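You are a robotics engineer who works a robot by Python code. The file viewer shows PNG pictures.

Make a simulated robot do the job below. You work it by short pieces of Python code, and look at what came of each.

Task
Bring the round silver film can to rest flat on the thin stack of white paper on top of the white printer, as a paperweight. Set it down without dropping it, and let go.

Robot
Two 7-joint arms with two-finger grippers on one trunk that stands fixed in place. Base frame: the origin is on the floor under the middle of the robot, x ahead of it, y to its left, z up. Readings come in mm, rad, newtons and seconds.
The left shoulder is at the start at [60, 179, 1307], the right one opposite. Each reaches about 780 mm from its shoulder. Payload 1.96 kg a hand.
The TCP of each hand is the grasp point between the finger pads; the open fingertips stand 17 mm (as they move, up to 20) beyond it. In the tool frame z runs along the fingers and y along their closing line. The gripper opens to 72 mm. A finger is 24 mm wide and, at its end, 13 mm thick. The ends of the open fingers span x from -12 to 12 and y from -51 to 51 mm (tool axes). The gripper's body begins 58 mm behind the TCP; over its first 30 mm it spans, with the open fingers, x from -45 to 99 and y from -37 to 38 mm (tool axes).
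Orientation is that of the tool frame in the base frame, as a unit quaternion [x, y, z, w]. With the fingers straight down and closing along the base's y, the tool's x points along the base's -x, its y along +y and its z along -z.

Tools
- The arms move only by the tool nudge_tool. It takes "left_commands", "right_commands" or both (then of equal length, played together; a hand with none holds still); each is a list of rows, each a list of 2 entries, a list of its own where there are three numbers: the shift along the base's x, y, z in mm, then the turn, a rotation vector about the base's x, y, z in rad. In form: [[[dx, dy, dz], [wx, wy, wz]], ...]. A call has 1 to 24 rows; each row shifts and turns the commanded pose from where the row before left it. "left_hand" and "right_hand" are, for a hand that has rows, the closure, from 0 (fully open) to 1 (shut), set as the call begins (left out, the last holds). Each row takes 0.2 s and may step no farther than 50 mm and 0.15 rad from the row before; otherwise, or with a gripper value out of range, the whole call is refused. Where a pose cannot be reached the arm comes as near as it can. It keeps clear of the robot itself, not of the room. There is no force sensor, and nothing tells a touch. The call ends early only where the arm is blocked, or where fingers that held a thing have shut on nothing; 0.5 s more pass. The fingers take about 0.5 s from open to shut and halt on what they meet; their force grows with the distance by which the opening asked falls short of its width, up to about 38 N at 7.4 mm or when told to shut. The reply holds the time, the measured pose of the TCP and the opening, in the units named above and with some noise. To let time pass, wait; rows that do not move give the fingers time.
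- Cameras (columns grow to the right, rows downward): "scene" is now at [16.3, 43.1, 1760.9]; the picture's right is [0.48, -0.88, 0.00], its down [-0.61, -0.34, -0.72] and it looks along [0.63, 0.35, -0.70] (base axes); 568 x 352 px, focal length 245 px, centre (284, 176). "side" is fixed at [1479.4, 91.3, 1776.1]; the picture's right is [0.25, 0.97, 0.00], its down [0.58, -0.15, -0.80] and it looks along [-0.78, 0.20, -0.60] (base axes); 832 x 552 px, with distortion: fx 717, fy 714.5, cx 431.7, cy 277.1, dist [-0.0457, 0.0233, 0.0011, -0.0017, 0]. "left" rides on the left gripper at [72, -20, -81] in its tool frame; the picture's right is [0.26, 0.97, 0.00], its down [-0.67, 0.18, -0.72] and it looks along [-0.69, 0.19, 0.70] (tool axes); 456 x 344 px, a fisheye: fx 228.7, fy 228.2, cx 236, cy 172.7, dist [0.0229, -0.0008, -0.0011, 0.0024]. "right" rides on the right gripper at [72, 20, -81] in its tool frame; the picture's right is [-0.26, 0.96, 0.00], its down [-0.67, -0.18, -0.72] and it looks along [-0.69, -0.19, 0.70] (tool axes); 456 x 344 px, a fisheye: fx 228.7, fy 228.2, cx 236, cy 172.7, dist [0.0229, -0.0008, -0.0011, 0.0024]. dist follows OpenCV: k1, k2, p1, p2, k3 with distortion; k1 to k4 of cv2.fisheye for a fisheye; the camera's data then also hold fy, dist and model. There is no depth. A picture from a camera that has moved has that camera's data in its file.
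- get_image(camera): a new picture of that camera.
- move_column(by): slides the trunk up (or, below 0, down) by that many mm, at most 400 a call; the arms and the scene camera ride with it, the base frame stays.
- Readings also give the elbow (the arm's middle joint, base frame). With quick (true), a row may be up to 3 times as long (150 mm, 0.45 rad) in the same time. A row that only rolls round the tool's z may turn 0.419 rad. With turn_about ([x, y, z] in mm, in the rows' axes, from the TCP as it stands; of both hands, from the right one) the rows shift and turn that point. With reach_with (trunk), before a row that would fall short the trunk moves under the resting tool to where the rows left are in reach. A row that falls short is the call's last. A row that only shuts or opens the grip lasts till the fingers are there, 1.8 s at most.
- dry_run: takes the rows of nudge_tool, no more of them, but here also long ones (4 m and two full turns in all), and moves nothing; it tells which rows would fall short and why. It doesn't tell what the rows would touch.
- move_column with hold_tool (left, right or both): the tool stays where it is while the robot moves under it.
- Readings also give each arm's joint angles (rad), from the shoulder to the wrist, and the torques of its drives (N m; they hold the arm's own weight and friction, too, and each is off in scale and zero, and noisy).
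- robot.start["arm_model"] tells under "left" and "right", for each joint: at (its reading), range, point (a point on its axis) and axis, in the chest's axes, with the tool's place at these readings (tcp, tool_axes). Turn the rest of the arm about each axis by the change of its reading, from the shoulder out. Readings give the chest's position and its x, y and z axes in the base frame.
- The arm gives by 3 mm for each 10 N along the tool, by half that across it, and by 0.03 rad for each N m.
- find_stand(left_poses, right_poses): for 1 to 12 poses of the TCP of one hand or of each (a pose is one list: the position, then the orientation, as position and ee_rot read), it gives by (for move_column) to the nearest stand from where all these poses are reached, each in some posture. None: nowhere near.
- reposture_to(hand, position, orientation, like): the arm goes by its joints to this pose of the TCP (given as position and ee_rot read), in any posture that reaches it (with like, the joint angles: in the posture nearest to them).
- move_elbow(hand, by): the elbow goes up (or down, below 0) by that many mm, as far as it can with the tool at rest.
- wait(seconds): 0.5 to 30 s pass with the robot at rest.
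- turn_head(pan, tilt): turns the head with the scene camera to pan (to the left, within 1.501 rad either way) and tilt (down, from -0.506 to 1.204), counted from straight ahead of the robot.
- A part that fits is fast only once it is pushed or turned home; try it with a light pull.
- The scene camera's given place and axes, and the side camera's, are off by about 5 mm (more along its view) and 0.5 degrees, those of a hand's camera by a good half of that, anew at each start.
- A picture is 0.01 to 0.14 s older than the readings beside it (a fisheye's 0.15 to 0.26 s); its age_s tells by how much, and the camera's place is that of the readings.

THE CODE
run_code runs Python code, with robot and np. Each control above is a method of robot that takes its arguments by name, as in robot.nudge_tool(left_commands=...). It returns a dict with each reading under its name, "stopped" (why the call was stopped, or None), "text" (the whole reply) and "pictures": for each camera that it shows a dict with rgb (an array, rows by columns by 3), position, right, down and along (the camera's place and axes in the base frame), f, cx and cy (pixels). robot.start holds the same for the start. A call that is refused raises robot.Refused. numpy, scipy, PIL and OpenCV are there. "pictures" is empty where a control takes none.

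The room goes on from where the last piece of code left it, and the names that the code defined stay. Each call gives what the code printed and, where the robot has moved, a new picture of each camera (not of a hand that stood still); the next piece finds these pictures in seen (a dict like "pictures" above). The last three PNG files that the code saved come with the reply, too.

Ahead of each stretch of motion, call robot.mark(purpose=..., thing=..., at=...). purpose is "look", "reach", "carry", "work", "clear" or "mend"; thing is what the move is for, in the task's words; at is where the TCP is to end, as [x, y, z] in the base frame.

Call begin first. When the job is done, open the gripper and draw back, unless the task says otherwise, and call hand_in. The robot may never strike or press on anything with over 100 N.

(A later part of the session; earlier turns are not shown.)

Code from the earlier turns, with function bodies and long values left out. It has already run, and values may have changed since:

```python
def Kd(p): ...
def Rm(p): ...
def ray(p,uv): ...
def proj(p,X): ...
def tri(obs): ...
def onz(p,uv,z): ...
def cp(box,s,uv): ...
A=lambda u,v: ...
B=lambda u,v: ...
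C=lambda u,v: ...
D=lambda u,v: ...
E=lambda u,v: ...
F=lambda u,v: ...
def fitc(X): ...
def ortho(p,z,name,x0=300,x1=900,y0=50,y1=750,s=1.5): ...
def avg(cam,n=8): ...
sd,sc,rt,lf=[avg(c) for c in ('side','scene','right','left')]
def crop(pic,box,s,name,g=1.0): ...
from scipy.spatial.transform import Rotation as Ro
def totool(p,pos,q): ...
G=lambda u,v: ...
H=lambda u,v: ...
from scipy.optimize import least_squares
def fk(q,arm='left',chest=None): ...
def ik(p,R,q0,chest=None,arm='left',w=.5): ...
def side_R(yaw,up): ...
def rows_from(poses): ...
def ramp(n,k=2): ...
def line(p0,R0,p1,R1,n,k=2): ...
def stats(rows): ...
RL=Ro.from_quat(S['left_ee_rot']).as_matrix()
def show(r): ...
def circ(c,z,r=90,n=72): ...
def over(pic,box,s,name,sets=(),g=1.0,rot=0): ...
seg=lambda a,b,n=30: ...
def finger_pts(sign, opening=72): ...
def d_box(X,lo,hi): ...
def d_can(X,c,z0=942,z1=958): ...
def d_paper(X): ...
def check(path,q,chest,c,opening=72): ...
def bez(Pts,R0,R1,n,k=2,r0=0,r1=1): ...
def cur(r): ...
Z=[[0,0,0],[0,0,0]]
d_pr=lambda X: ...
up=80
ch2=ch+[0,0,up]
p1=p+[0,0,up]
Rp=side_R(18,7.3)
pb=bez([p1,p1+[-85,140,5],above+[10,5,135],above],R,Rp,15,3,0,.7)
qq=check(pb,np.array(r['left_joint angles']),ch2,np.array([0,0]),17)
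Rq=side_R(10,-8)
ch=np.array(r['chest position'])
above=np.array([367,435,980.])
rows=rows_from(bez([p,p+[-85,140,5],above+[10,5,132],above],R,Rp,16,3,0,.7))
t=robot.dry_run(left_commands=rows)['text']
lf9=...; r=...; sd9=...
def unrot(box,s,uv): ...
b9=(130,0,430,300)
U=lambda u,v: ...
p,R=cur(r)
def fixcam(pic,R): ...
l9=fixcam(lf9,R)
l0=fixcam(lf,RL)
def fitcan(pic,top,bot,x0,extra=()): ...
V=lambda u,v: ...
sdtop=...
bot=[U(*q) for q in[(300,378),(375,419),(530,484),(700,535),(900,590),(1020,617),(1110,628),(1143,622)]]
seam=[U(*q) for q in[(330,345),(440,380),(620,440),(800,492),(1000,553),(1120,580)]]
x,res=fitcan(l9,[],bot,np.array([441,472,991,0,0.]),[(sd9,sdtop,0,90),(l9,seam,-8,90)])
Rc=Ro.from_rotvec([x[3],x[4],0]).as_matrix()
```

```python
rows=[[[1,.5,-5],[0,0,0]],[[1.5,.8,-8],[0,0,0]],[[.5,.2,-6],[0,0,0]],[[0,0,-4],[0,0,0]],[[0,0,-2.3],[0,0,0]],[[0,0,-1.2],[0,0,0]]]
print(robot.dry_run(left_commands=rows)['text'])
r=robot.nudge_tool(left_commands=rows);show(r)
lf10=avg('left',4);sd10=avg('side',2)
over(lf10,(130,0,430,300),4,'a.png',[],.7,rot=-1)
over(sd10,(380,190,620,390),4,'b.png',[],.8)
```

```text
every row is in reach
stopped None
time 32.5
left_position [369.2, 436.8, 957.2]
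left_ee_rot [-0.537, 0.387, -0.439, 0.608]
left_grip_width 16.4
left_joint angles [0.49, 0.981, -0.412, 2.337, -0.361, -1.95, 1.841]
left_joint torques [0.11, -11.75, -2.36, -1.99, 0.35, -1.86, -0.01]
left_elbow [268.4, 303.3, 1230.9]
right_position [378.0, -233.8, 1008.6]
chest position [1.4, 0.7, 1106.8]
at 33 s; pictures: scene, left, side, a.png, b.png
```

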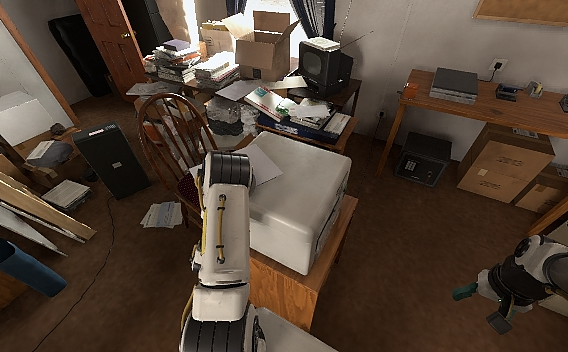

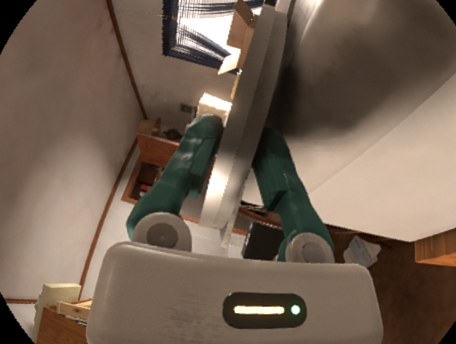

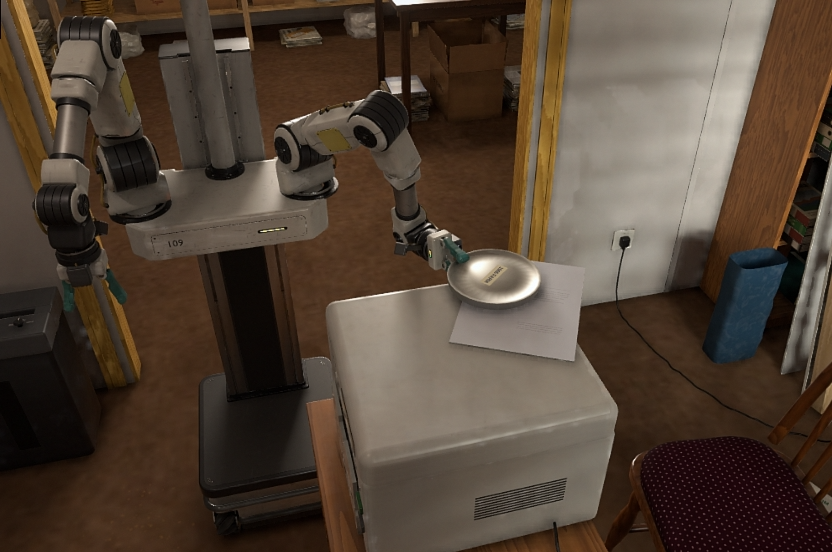

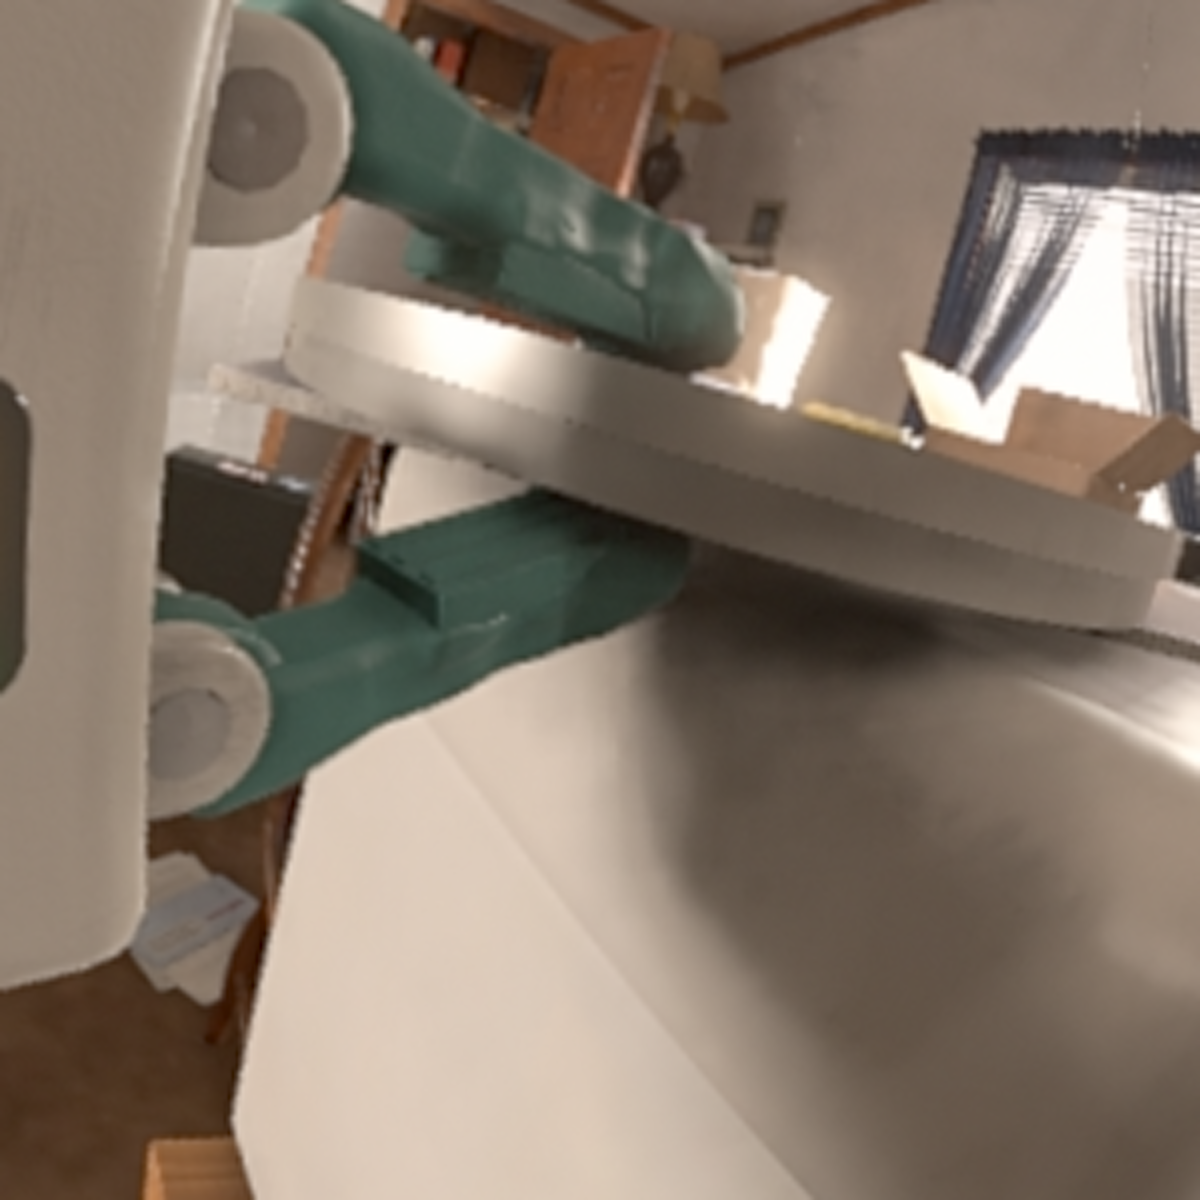

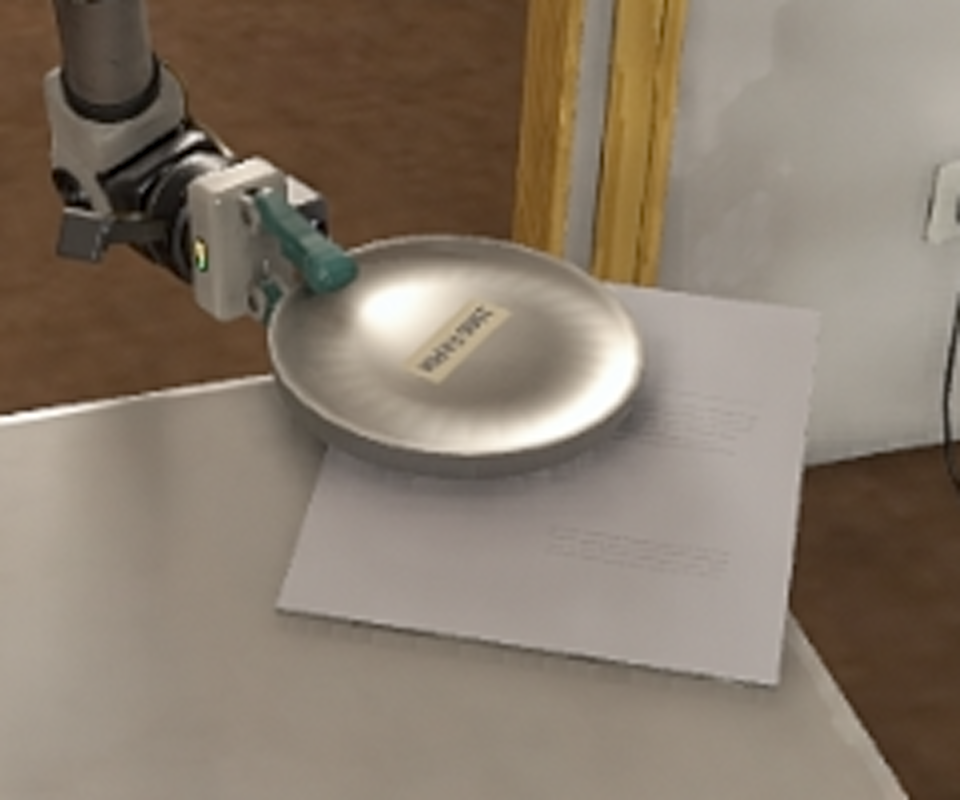

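```python
for i in range(4):
    r=robot.nudge_tool(left_commands=[[[0,0,-1.5 if i==0 else -1.0],[0,0,0]]])
    print(r['left_position'],r['left_joint torques'],r['stopped'])
    if r['left_joint torques'][5]>-1.6:break
lf11=avg('left',4)
over(lf11,(130,0,430,300),4,'a.png',[],.7,rot=-1)
```

```text
[369.3, 437.5, 954.9] [0.35, -10.03, -2.0, -1.26, 0.0, -1.07, 0.27] None
at 33 s; pictures: scene, side, a.png
```

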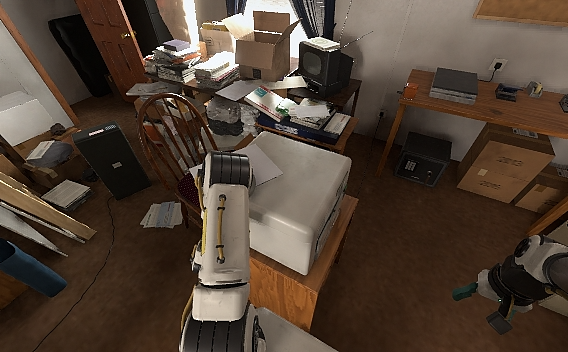

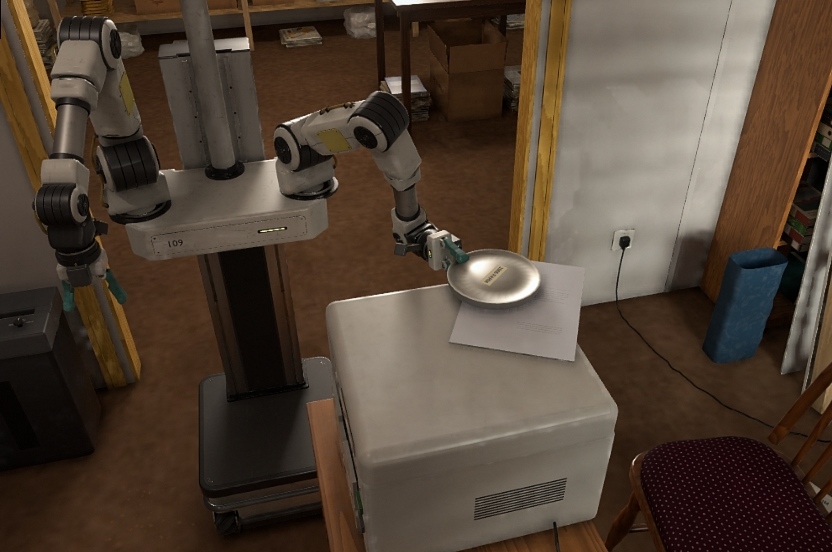

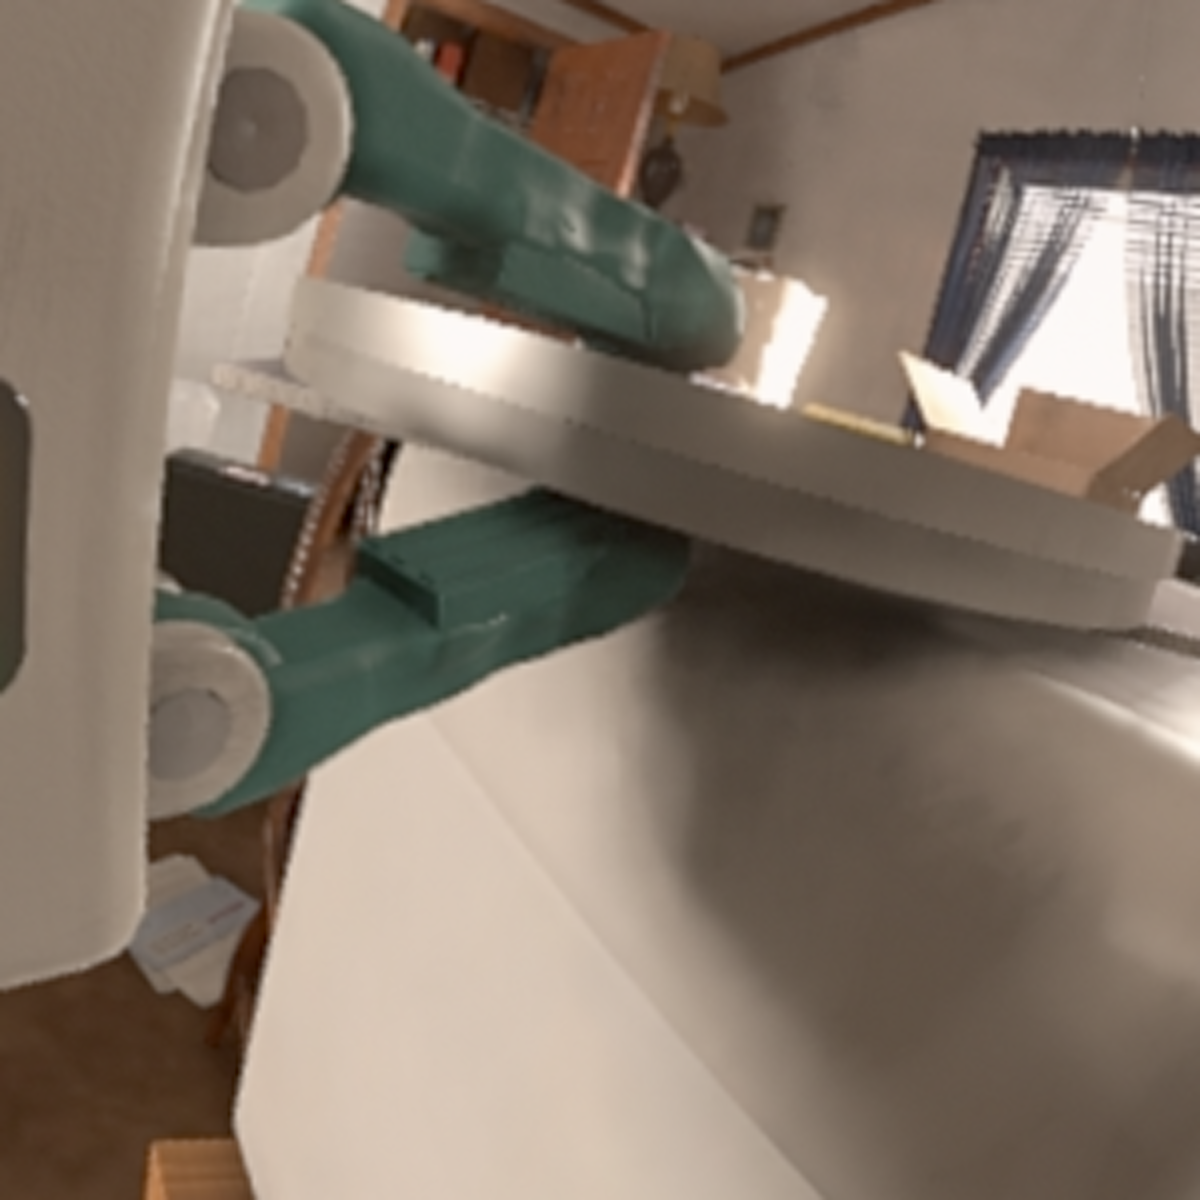

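```python
robot.mark(purpose='clear',thing='round silver film can',at=[334,449,1003])
r=robot.nudge_tool(left_commands=[Z],left_hand=0.0);show(r)
lf12=avg('left',4);sd12=avg('side',3)
over(lf12,(130,0,430,300),4,'a.png',[],.7,rot=-1)
ortho(sd12,963,'b.png',300,720,330,700,2.5)
```

```text
stopped None
time 34.2
left_position [369.6, 436.7, 955.3]
left_ee_rot [-0.536, 0.387, -0.441, 0.607]
left_grip_width 71.6
left_joint angles [0.492, 0.988, -0.408, 2.33, -0.365, -1.951, 1.845]
left_joint torques [0.31, -11.12, -2.06, -1.21, 0.18, -1.29, 0.06]
left_elbow [268.0, 306.0, 1227.4]
right_position [378.1, -233.9, 1008.6]
chest position [1.3, 0.6, 1106.8]
at 34 s; pictures: scene, left, side, a.png, b.png
```

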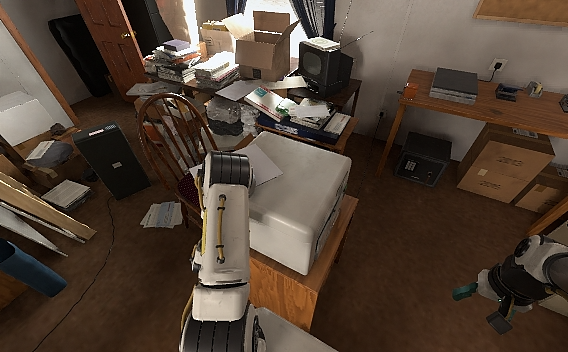

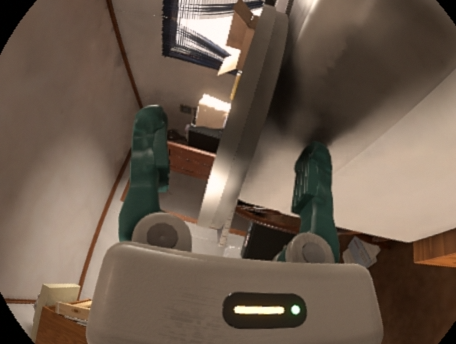

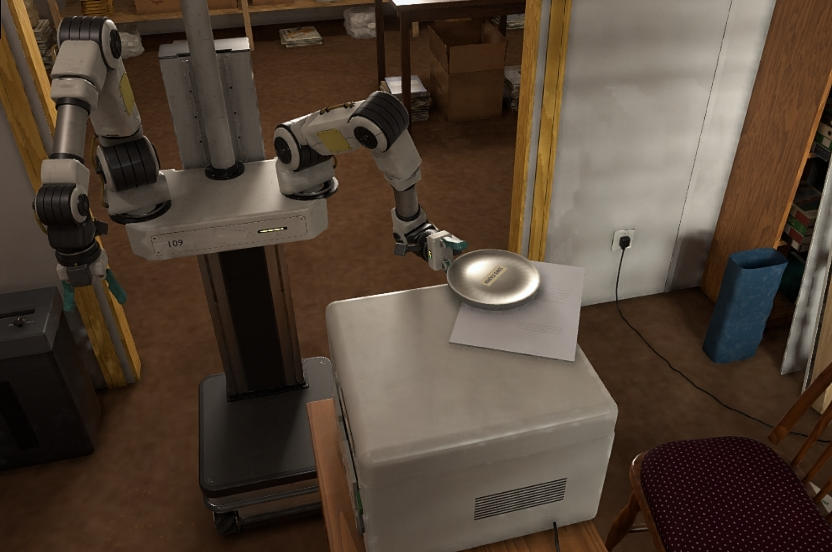

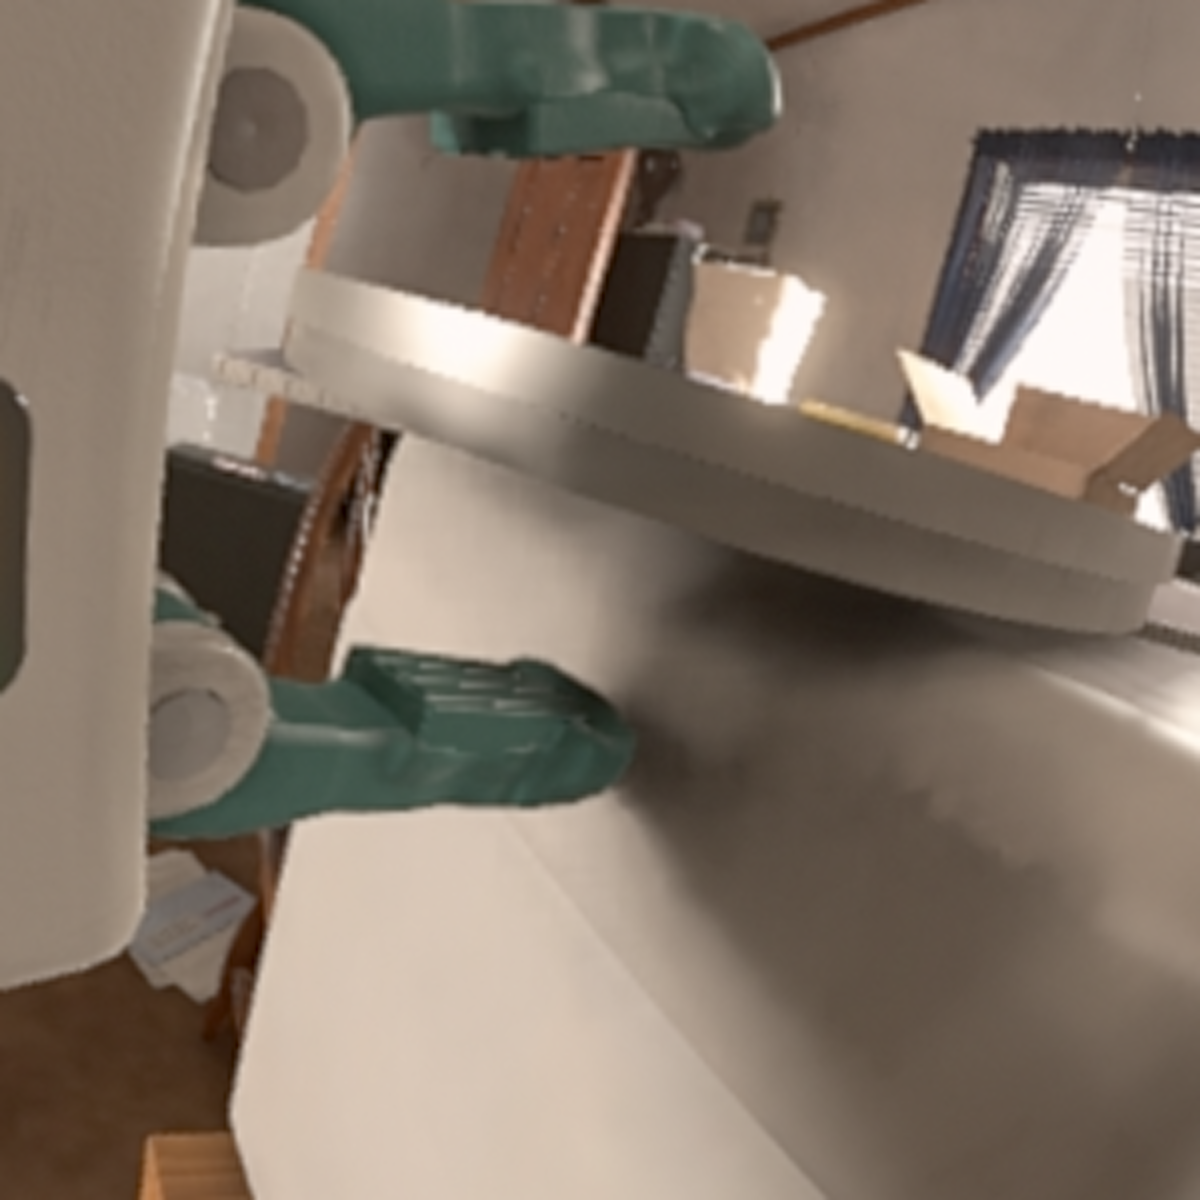

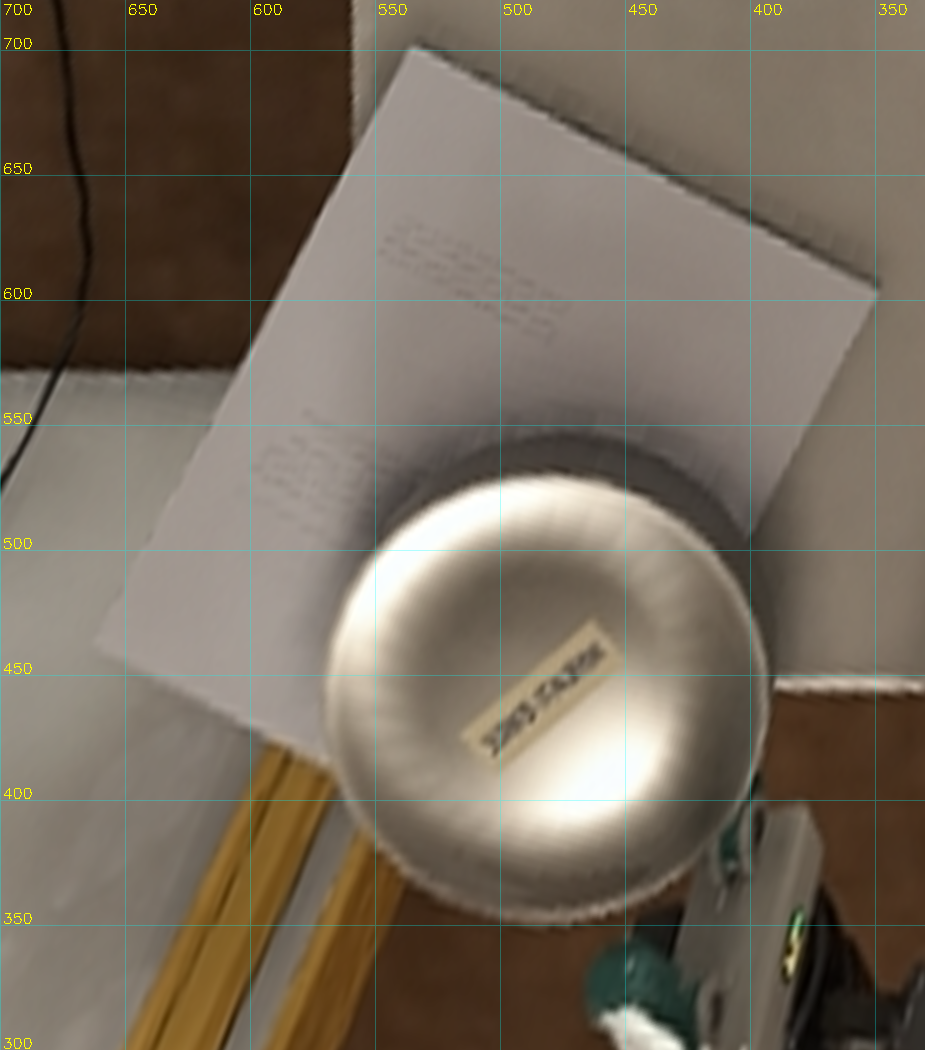

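```python
p,R=cur(r)
c=np.array([441,483.]);cg=np.array([516,512.]);u=(cg-c)/np.linalg.norm(cg-c);print(np.degrees(np.arctan2(u[1],u[0])),np.linalg.norm(cg-c))
Rq=side_R(18,-8);Fl=finger_pts(1)@Rq.T
zt=951-Fl[:,2].min();s=Fl[:,:2]@u;cpt=Fl[s>s.max()-.7].mean(0);print(zt,cpt)
pu1=np.r_[c-90*u-cpt[:2],zt];pu0=pu1-np.r_[13*u,0];print(pu0,pu1)
_dc=d_can
def d_can(X,c,z0=946,z1=963): return _dc(X,c,z0,z1)
pb=bez([p,p+[-36,-4,4],pu0+[-8,-4,-30],pu0],R,Rq,6,1)
pp=line(pu0,Rq,pu1+np.r_[cg-c,0],Rq,8)
check(pb+pp[2::2],np.array(r['left_joint angles']),ch,c,72)
rows=rows_from(pb);print(stats(rows))
print(robot.dry_run(left_commands=rows+rows_from(pp))['text'])
```

```text
21.13982480865766 80.4114419718985
1002.8979308298622 [  9.595   4.377 -45.169]
[ 335.336  441.476 1002.898] [ 347.461  446.165 1002.898]
[370. 437. 955.] [ 0.5   0.99 -0.41  2.32 -0.37 -1.95  1.85] 0.0 fing pr/can/pap 4 21 26 body 46 50 44 fore 139
[362. 436. 956.] [ 0.49  0.98 -0.44  2.35 -0.39 -1.94  1.85] 0.0 fing pr/can/pap 12 22 27 body 54 57 51 fore 146
[348. 435. 960.] [ 0.48  0.94 -0.49  2.41 -0.45 -1.92  1.87] 0.0 fing pr/can/pap 28 22 31 body 70 71 64 fore 163
[337. 436. 968.] [ 0.46  0.88 -0.56  2.46 -0.51 -1.87  1.88] 0.0 fing pr/can/pap 42 19 31 body 84 82 75 fore 179
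[332. 438. 982.] [ 0.43  0.79 -0.64  2.5  -0.57 -1.79  1.91] 0.0 fing pr/can/pap 49 15 29 body 90 87 80 fore 193
[334. 440. 996.] [ 0.37  0.68 -0.71  2.53 -0.64 -1.67  1.95] 0.0 fing pr/can/pap 50 13 29 body 93 87 82 fore 201
[ 335.  441. 1003.] [ 0.34  0.63 -0.75  2.54 -0.67 -1.6   1.96] 0.0 fing pr/can/pap 51 13 30 body 94 87 83 fore 202
[ 350.  447. 1003.] [ 0.33  0.63 -0.73  2.49 -0.64 -1.56  1.98] 0.0 fing pr/can/pap 37 -3 19 body 81 71 69 fore 189
[ 379.  458. 1003.] [ 0.31  0.65 -0.69  2.41 -0.59 -1.48  2.01] 0.0 fing pr/can/pap 12 -8 5 body 55 41 43 fore 162
[ 408.  470. 1003.] [ 0.3   0.68 -0.66  2.31 -0.54 -1.41  2.05] 0.0 fing pr/can/pap 7 -8 5 body 34 13 28 fore 136
[ 422.  475. 1003.] [ 0.29  0.7  -0.64  2.26 -0.53 -1.37  2.06] 0.0 fing pr/can/pap 7 -8 5 body 29 10 27 fore 123
(np.float64(14.496075368148256), np.float64(0.05317197901377399), np.float64(72.1546376553387), np.float64(0.2658598950688698))
every row is in reach
at 34 s; pictures: scene, side
```

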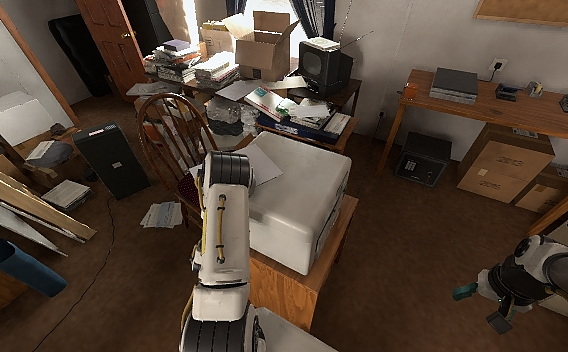

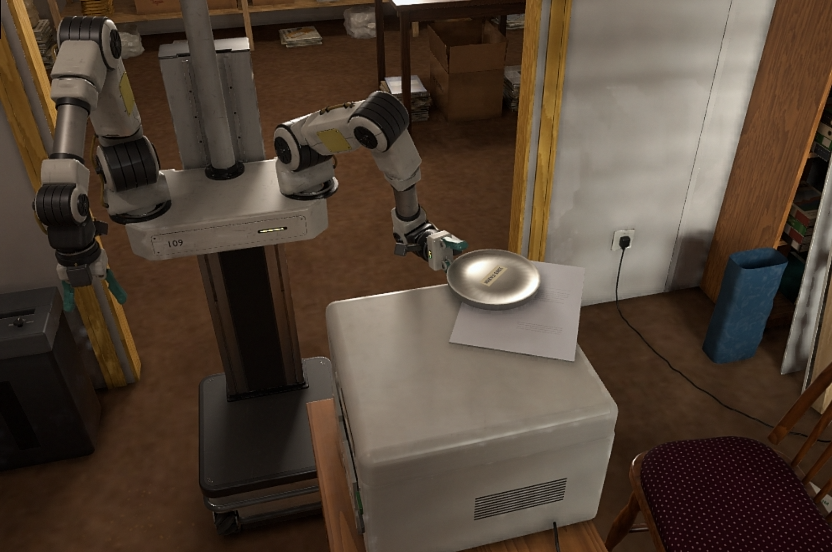

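```python
robot.mark(purpose='reach',thing='round silver film can',at=[float(v) for v in pu1])
r=robot.nudge_tool(left_commands=rows);show(r)
lf13=avg('left',4)
p,R=cur(r);l13=fixcam(lf13,R)
over(l13,(156,0,456,300),4,'a.png',[circ(c,963),circ(c,946),p+finger_pts(1)[-24*7::3]@R.T],.7,rot=-1)
```

```text
stopped None
time 35.9
left_position [335.0, 442.1, 1000.7]
left_ee_rot [0.611, -0.442, 0.386, -0.532]
left_grip_width 71.6
left_joint angles [0.489, 0.564, -0.604, 2.548, -0.707, -1.546, 1.88]
left_joint torques [0.47, -8.51, -1.52, -2.57, 0.36, -1.34, 0.0]
left_elbow [199.5, 274.9, 1320.9]
right_position [378.0, -233.9, 1008.6]
chest position [1.0, 0.5, 1106.9]
at 36 s; pictures: scene, left, side, a.png
```

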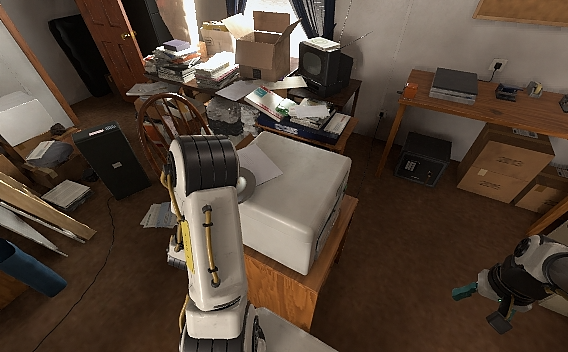

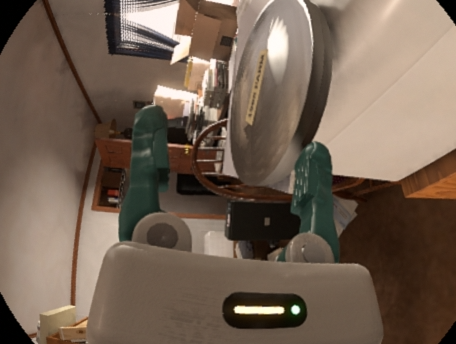

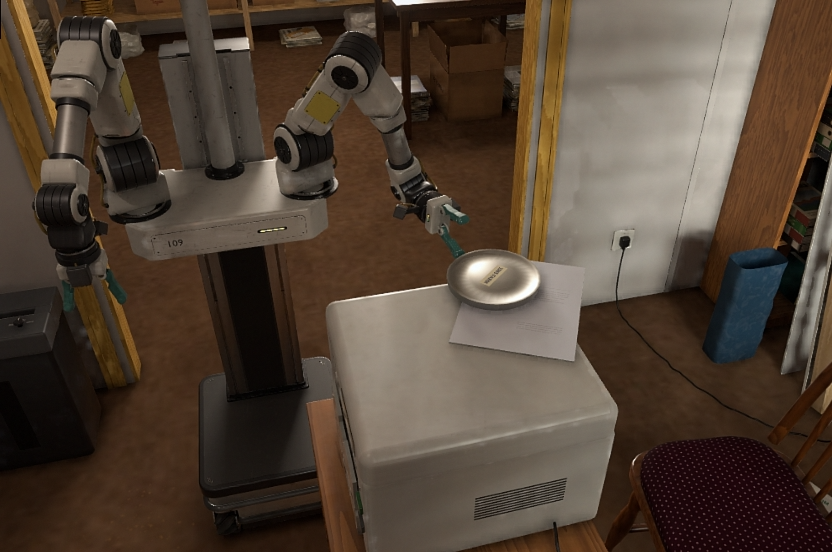

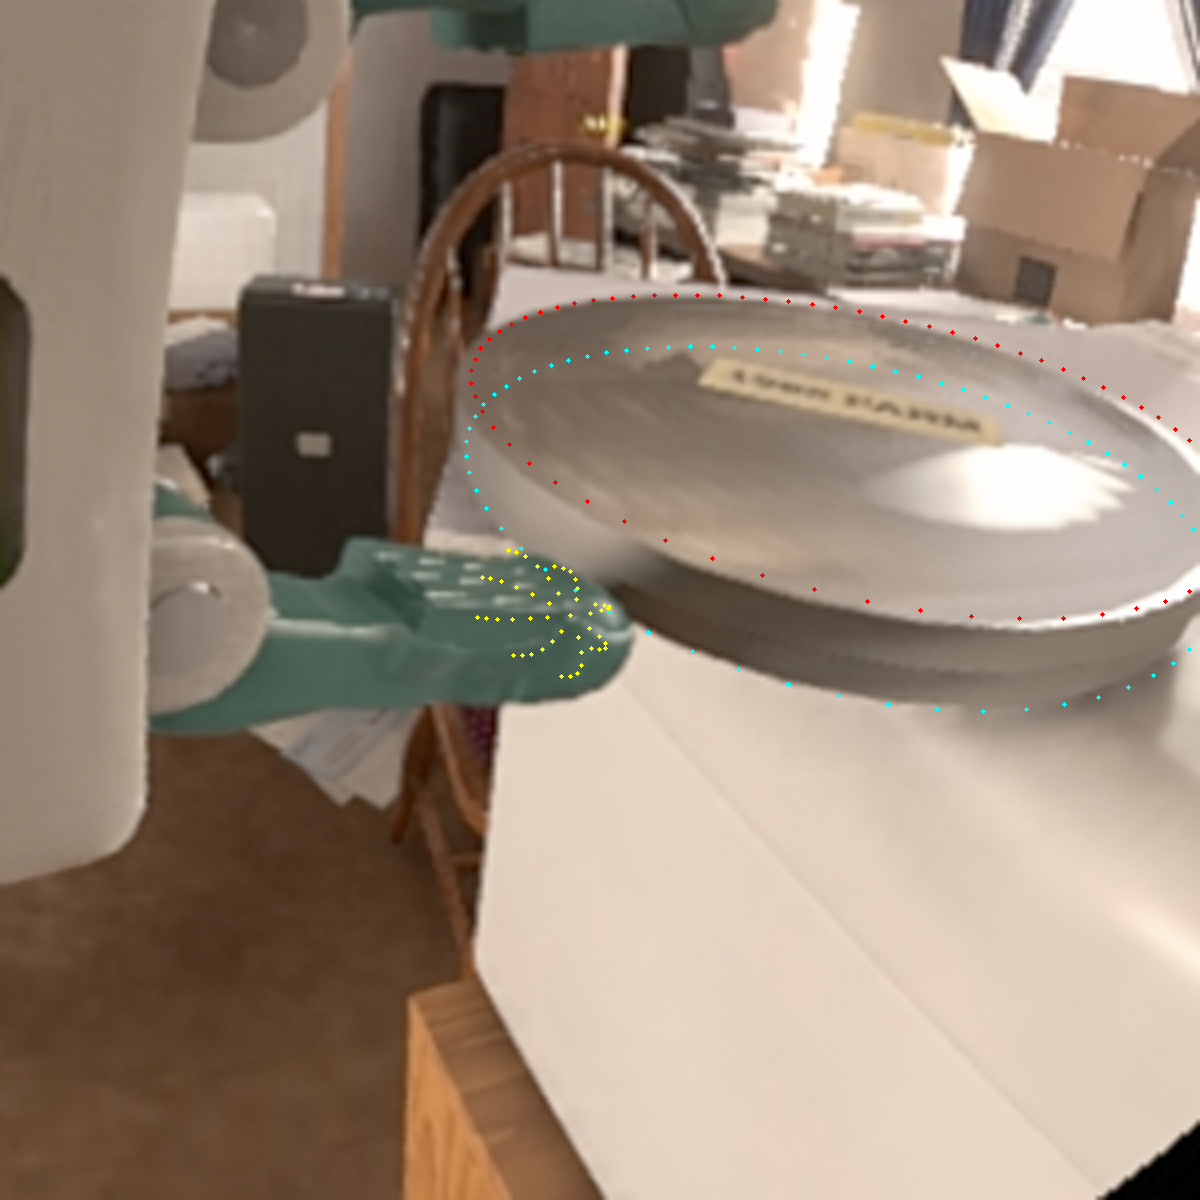

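```python
robot.mark(purpose='work',thing='round silver film can (slide it to the middle of the paper)',at=[421,475,1003])
rows=rows_from(line(p,R,p+np.r_[46*u,0],R,5,1));rows[0][0][2]=3.0
r=robot.nudge_tool(left_commands=rows);show(r)
lf14=avg('left',4);sd14=avg('side',3)
over(lf14,(156,0,456,300),4,'a.png',[],.7,rot=-1)
ortho(sd14,963,'b.png',300,720,330,700,2.5)
```

```text
stopped None
time 37.4
left_position [380.3, 458.4, 1004.2]
left_ee_rot [0.611, -0.442, 0.386, -0.531]
left_grip_width 71.6
left_joint angles [0.45, 0.574, -0.543, 2.421, -0.623, -1.424, 1.929]
left_joint torques [-0.07, -10.21, -1.84, -3.04, 0.38, -1.22, 0.0]
left_elbow [207.4, 270.8, 1317.9]
right_position [378.2, -233.9, 1008.5]
chest position [1.1, 0.5, 1106.9]
at 37 s; pictures: scene, left, side, a.png, b.png
```

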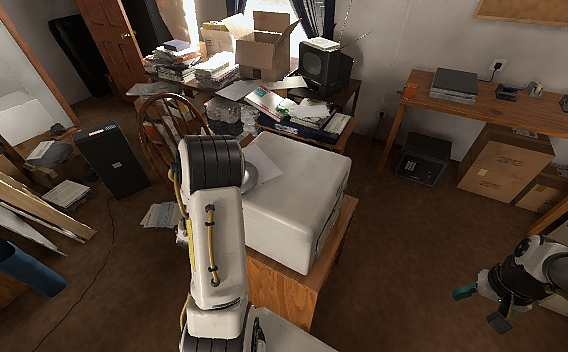

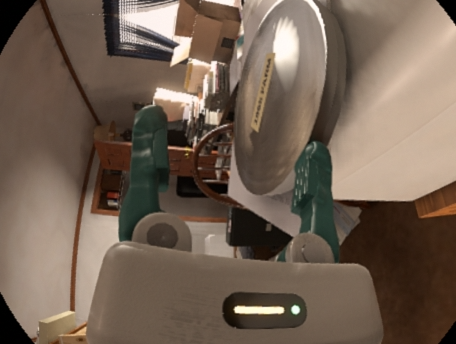

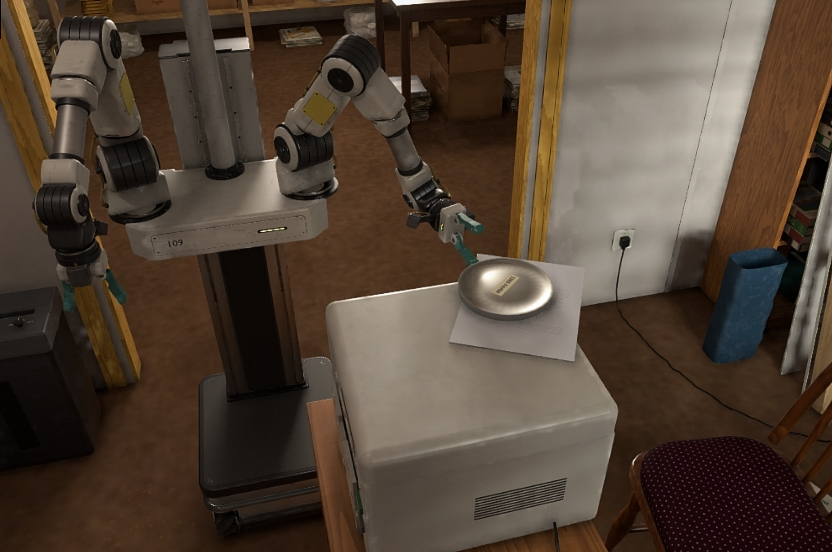

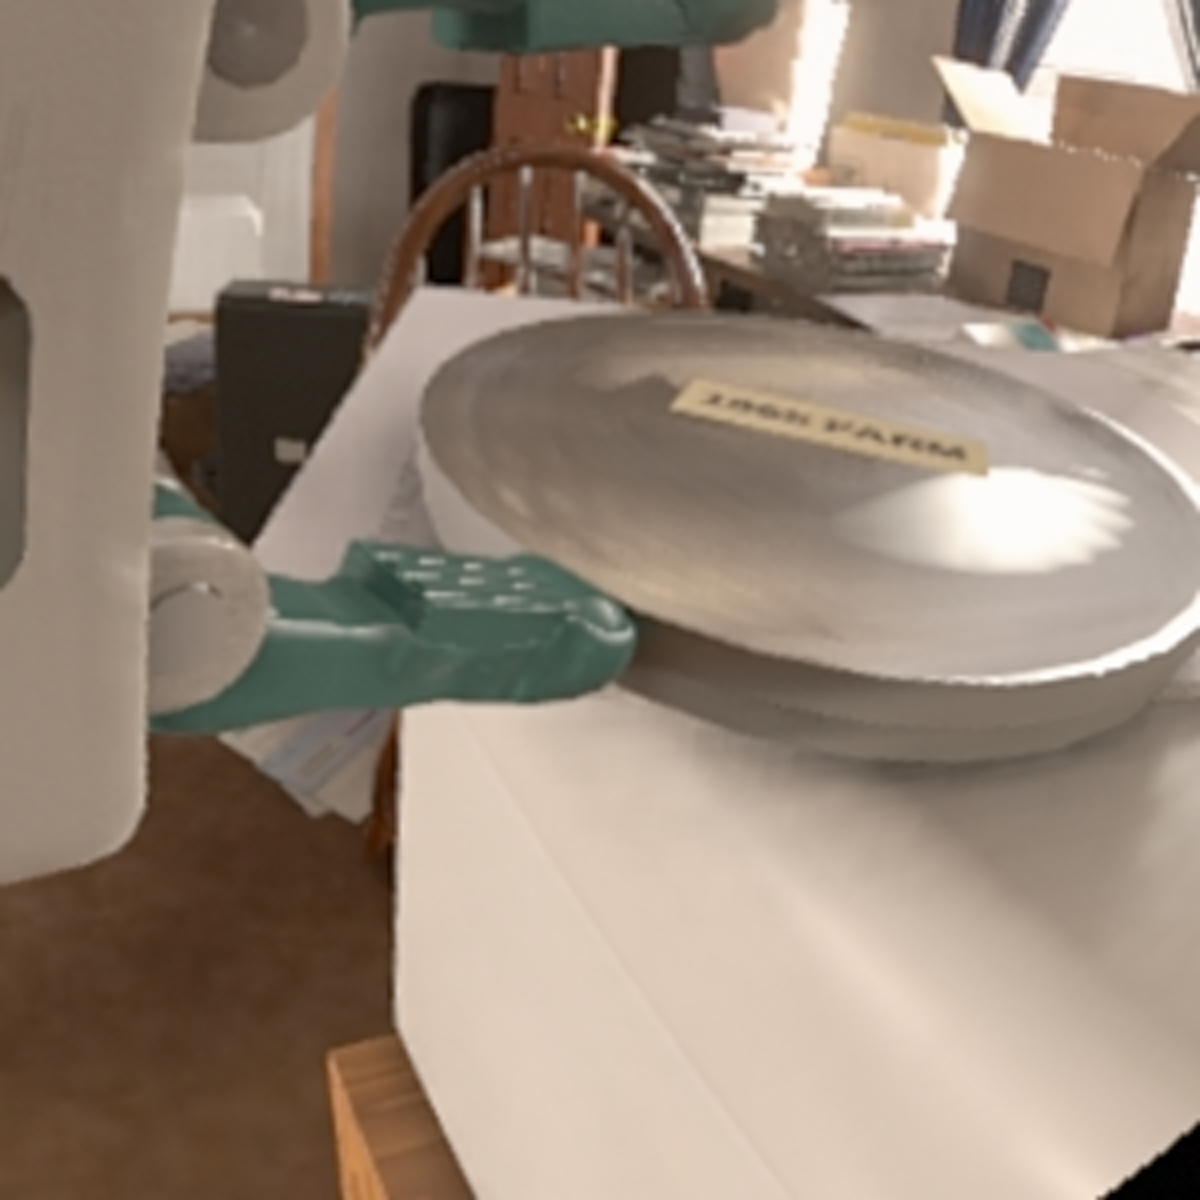

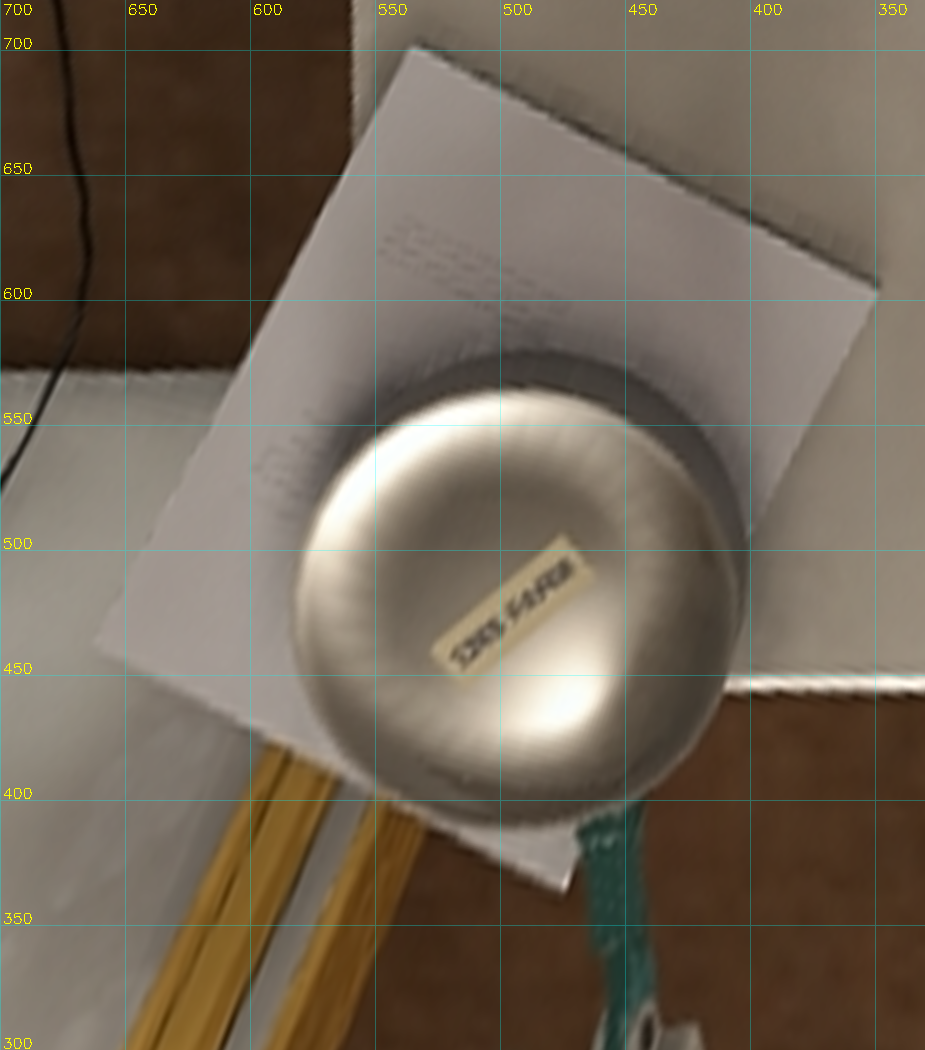

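```python
p,R=cur(r)
rows=rows_from(line(p,R,p+np.r_[44*u,-1],R,5,1))
r=robot.nudge_tool(left_commands=rows);show(r)
p,R=cur(r);out=np.array([340,470,1110.])
rows=rows_from(bez([p,p+[-35,-12,15],out],R,R,6,1))
t=robot.dry_run(left_commands=rows)['text'];print(t)
if t.startswith('every'):
    robot.mark(purpose='clear',thing='round silver film can',at=[float(v) for v in out])
    r=robot.nudge_tool(left_commands=rows);show(r)
lf15=avg('left',4);sd15=avg('side',3)
over(lf15,(256,0,456,300),4,'a.png',[],.8,rot=-1)
over(sd15,(400,210,640,410),4,'b.png',[[[584.5,356.5,945],[684.8,546.7,946.4],[337.9,484.1,943.2],[439,676.3,945.1]]],.8)
ortho(sd15,963,'c.png',300,720,330,700,2.5)
```

```text
stopped None
time 38.9
left_position [419.5, 474.4, 1003.7]
left_ee_rot [0.611, -0.442, 0.386, -0.531]
left_grip_width 71.6
left_joint angles [0.433, 0.625, -0.492, 2.281, -0.56, -1.328, 1.967]
left_joint torques [0.42, -10.46, -1.88, -3.68, 0.42, -1.21, 0.05]
left_elbow [216.7, 270.9, 1306.2]
right_position [377.9, -234.0, 1008.6]
chest position [1.2, 0.5, 1106.9]
every row is in reach
stopped None
time 40.5
left_position [339.2, 470.4, 1109.7]
left_ee_rot [0.611, -0.442, 0.385, -0.532]
left_grip_width 71.6
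left_joint angles [0.464, 0.065, -0.698, 2.489, -0.997, -1.093, 2.096]
left_joint torques [0.32, -5.9, -0.21, -5.31, 0.55, -1.25, 0.05]
left_elbow [87.1, 215.8, 1375.8]
right_position [377.8, -234.0, 1008.7]
chest position [2.0, 0.2, 1106.6]
at 41 s; pictures: scene, left, side, a.png, b.png, c.png
```

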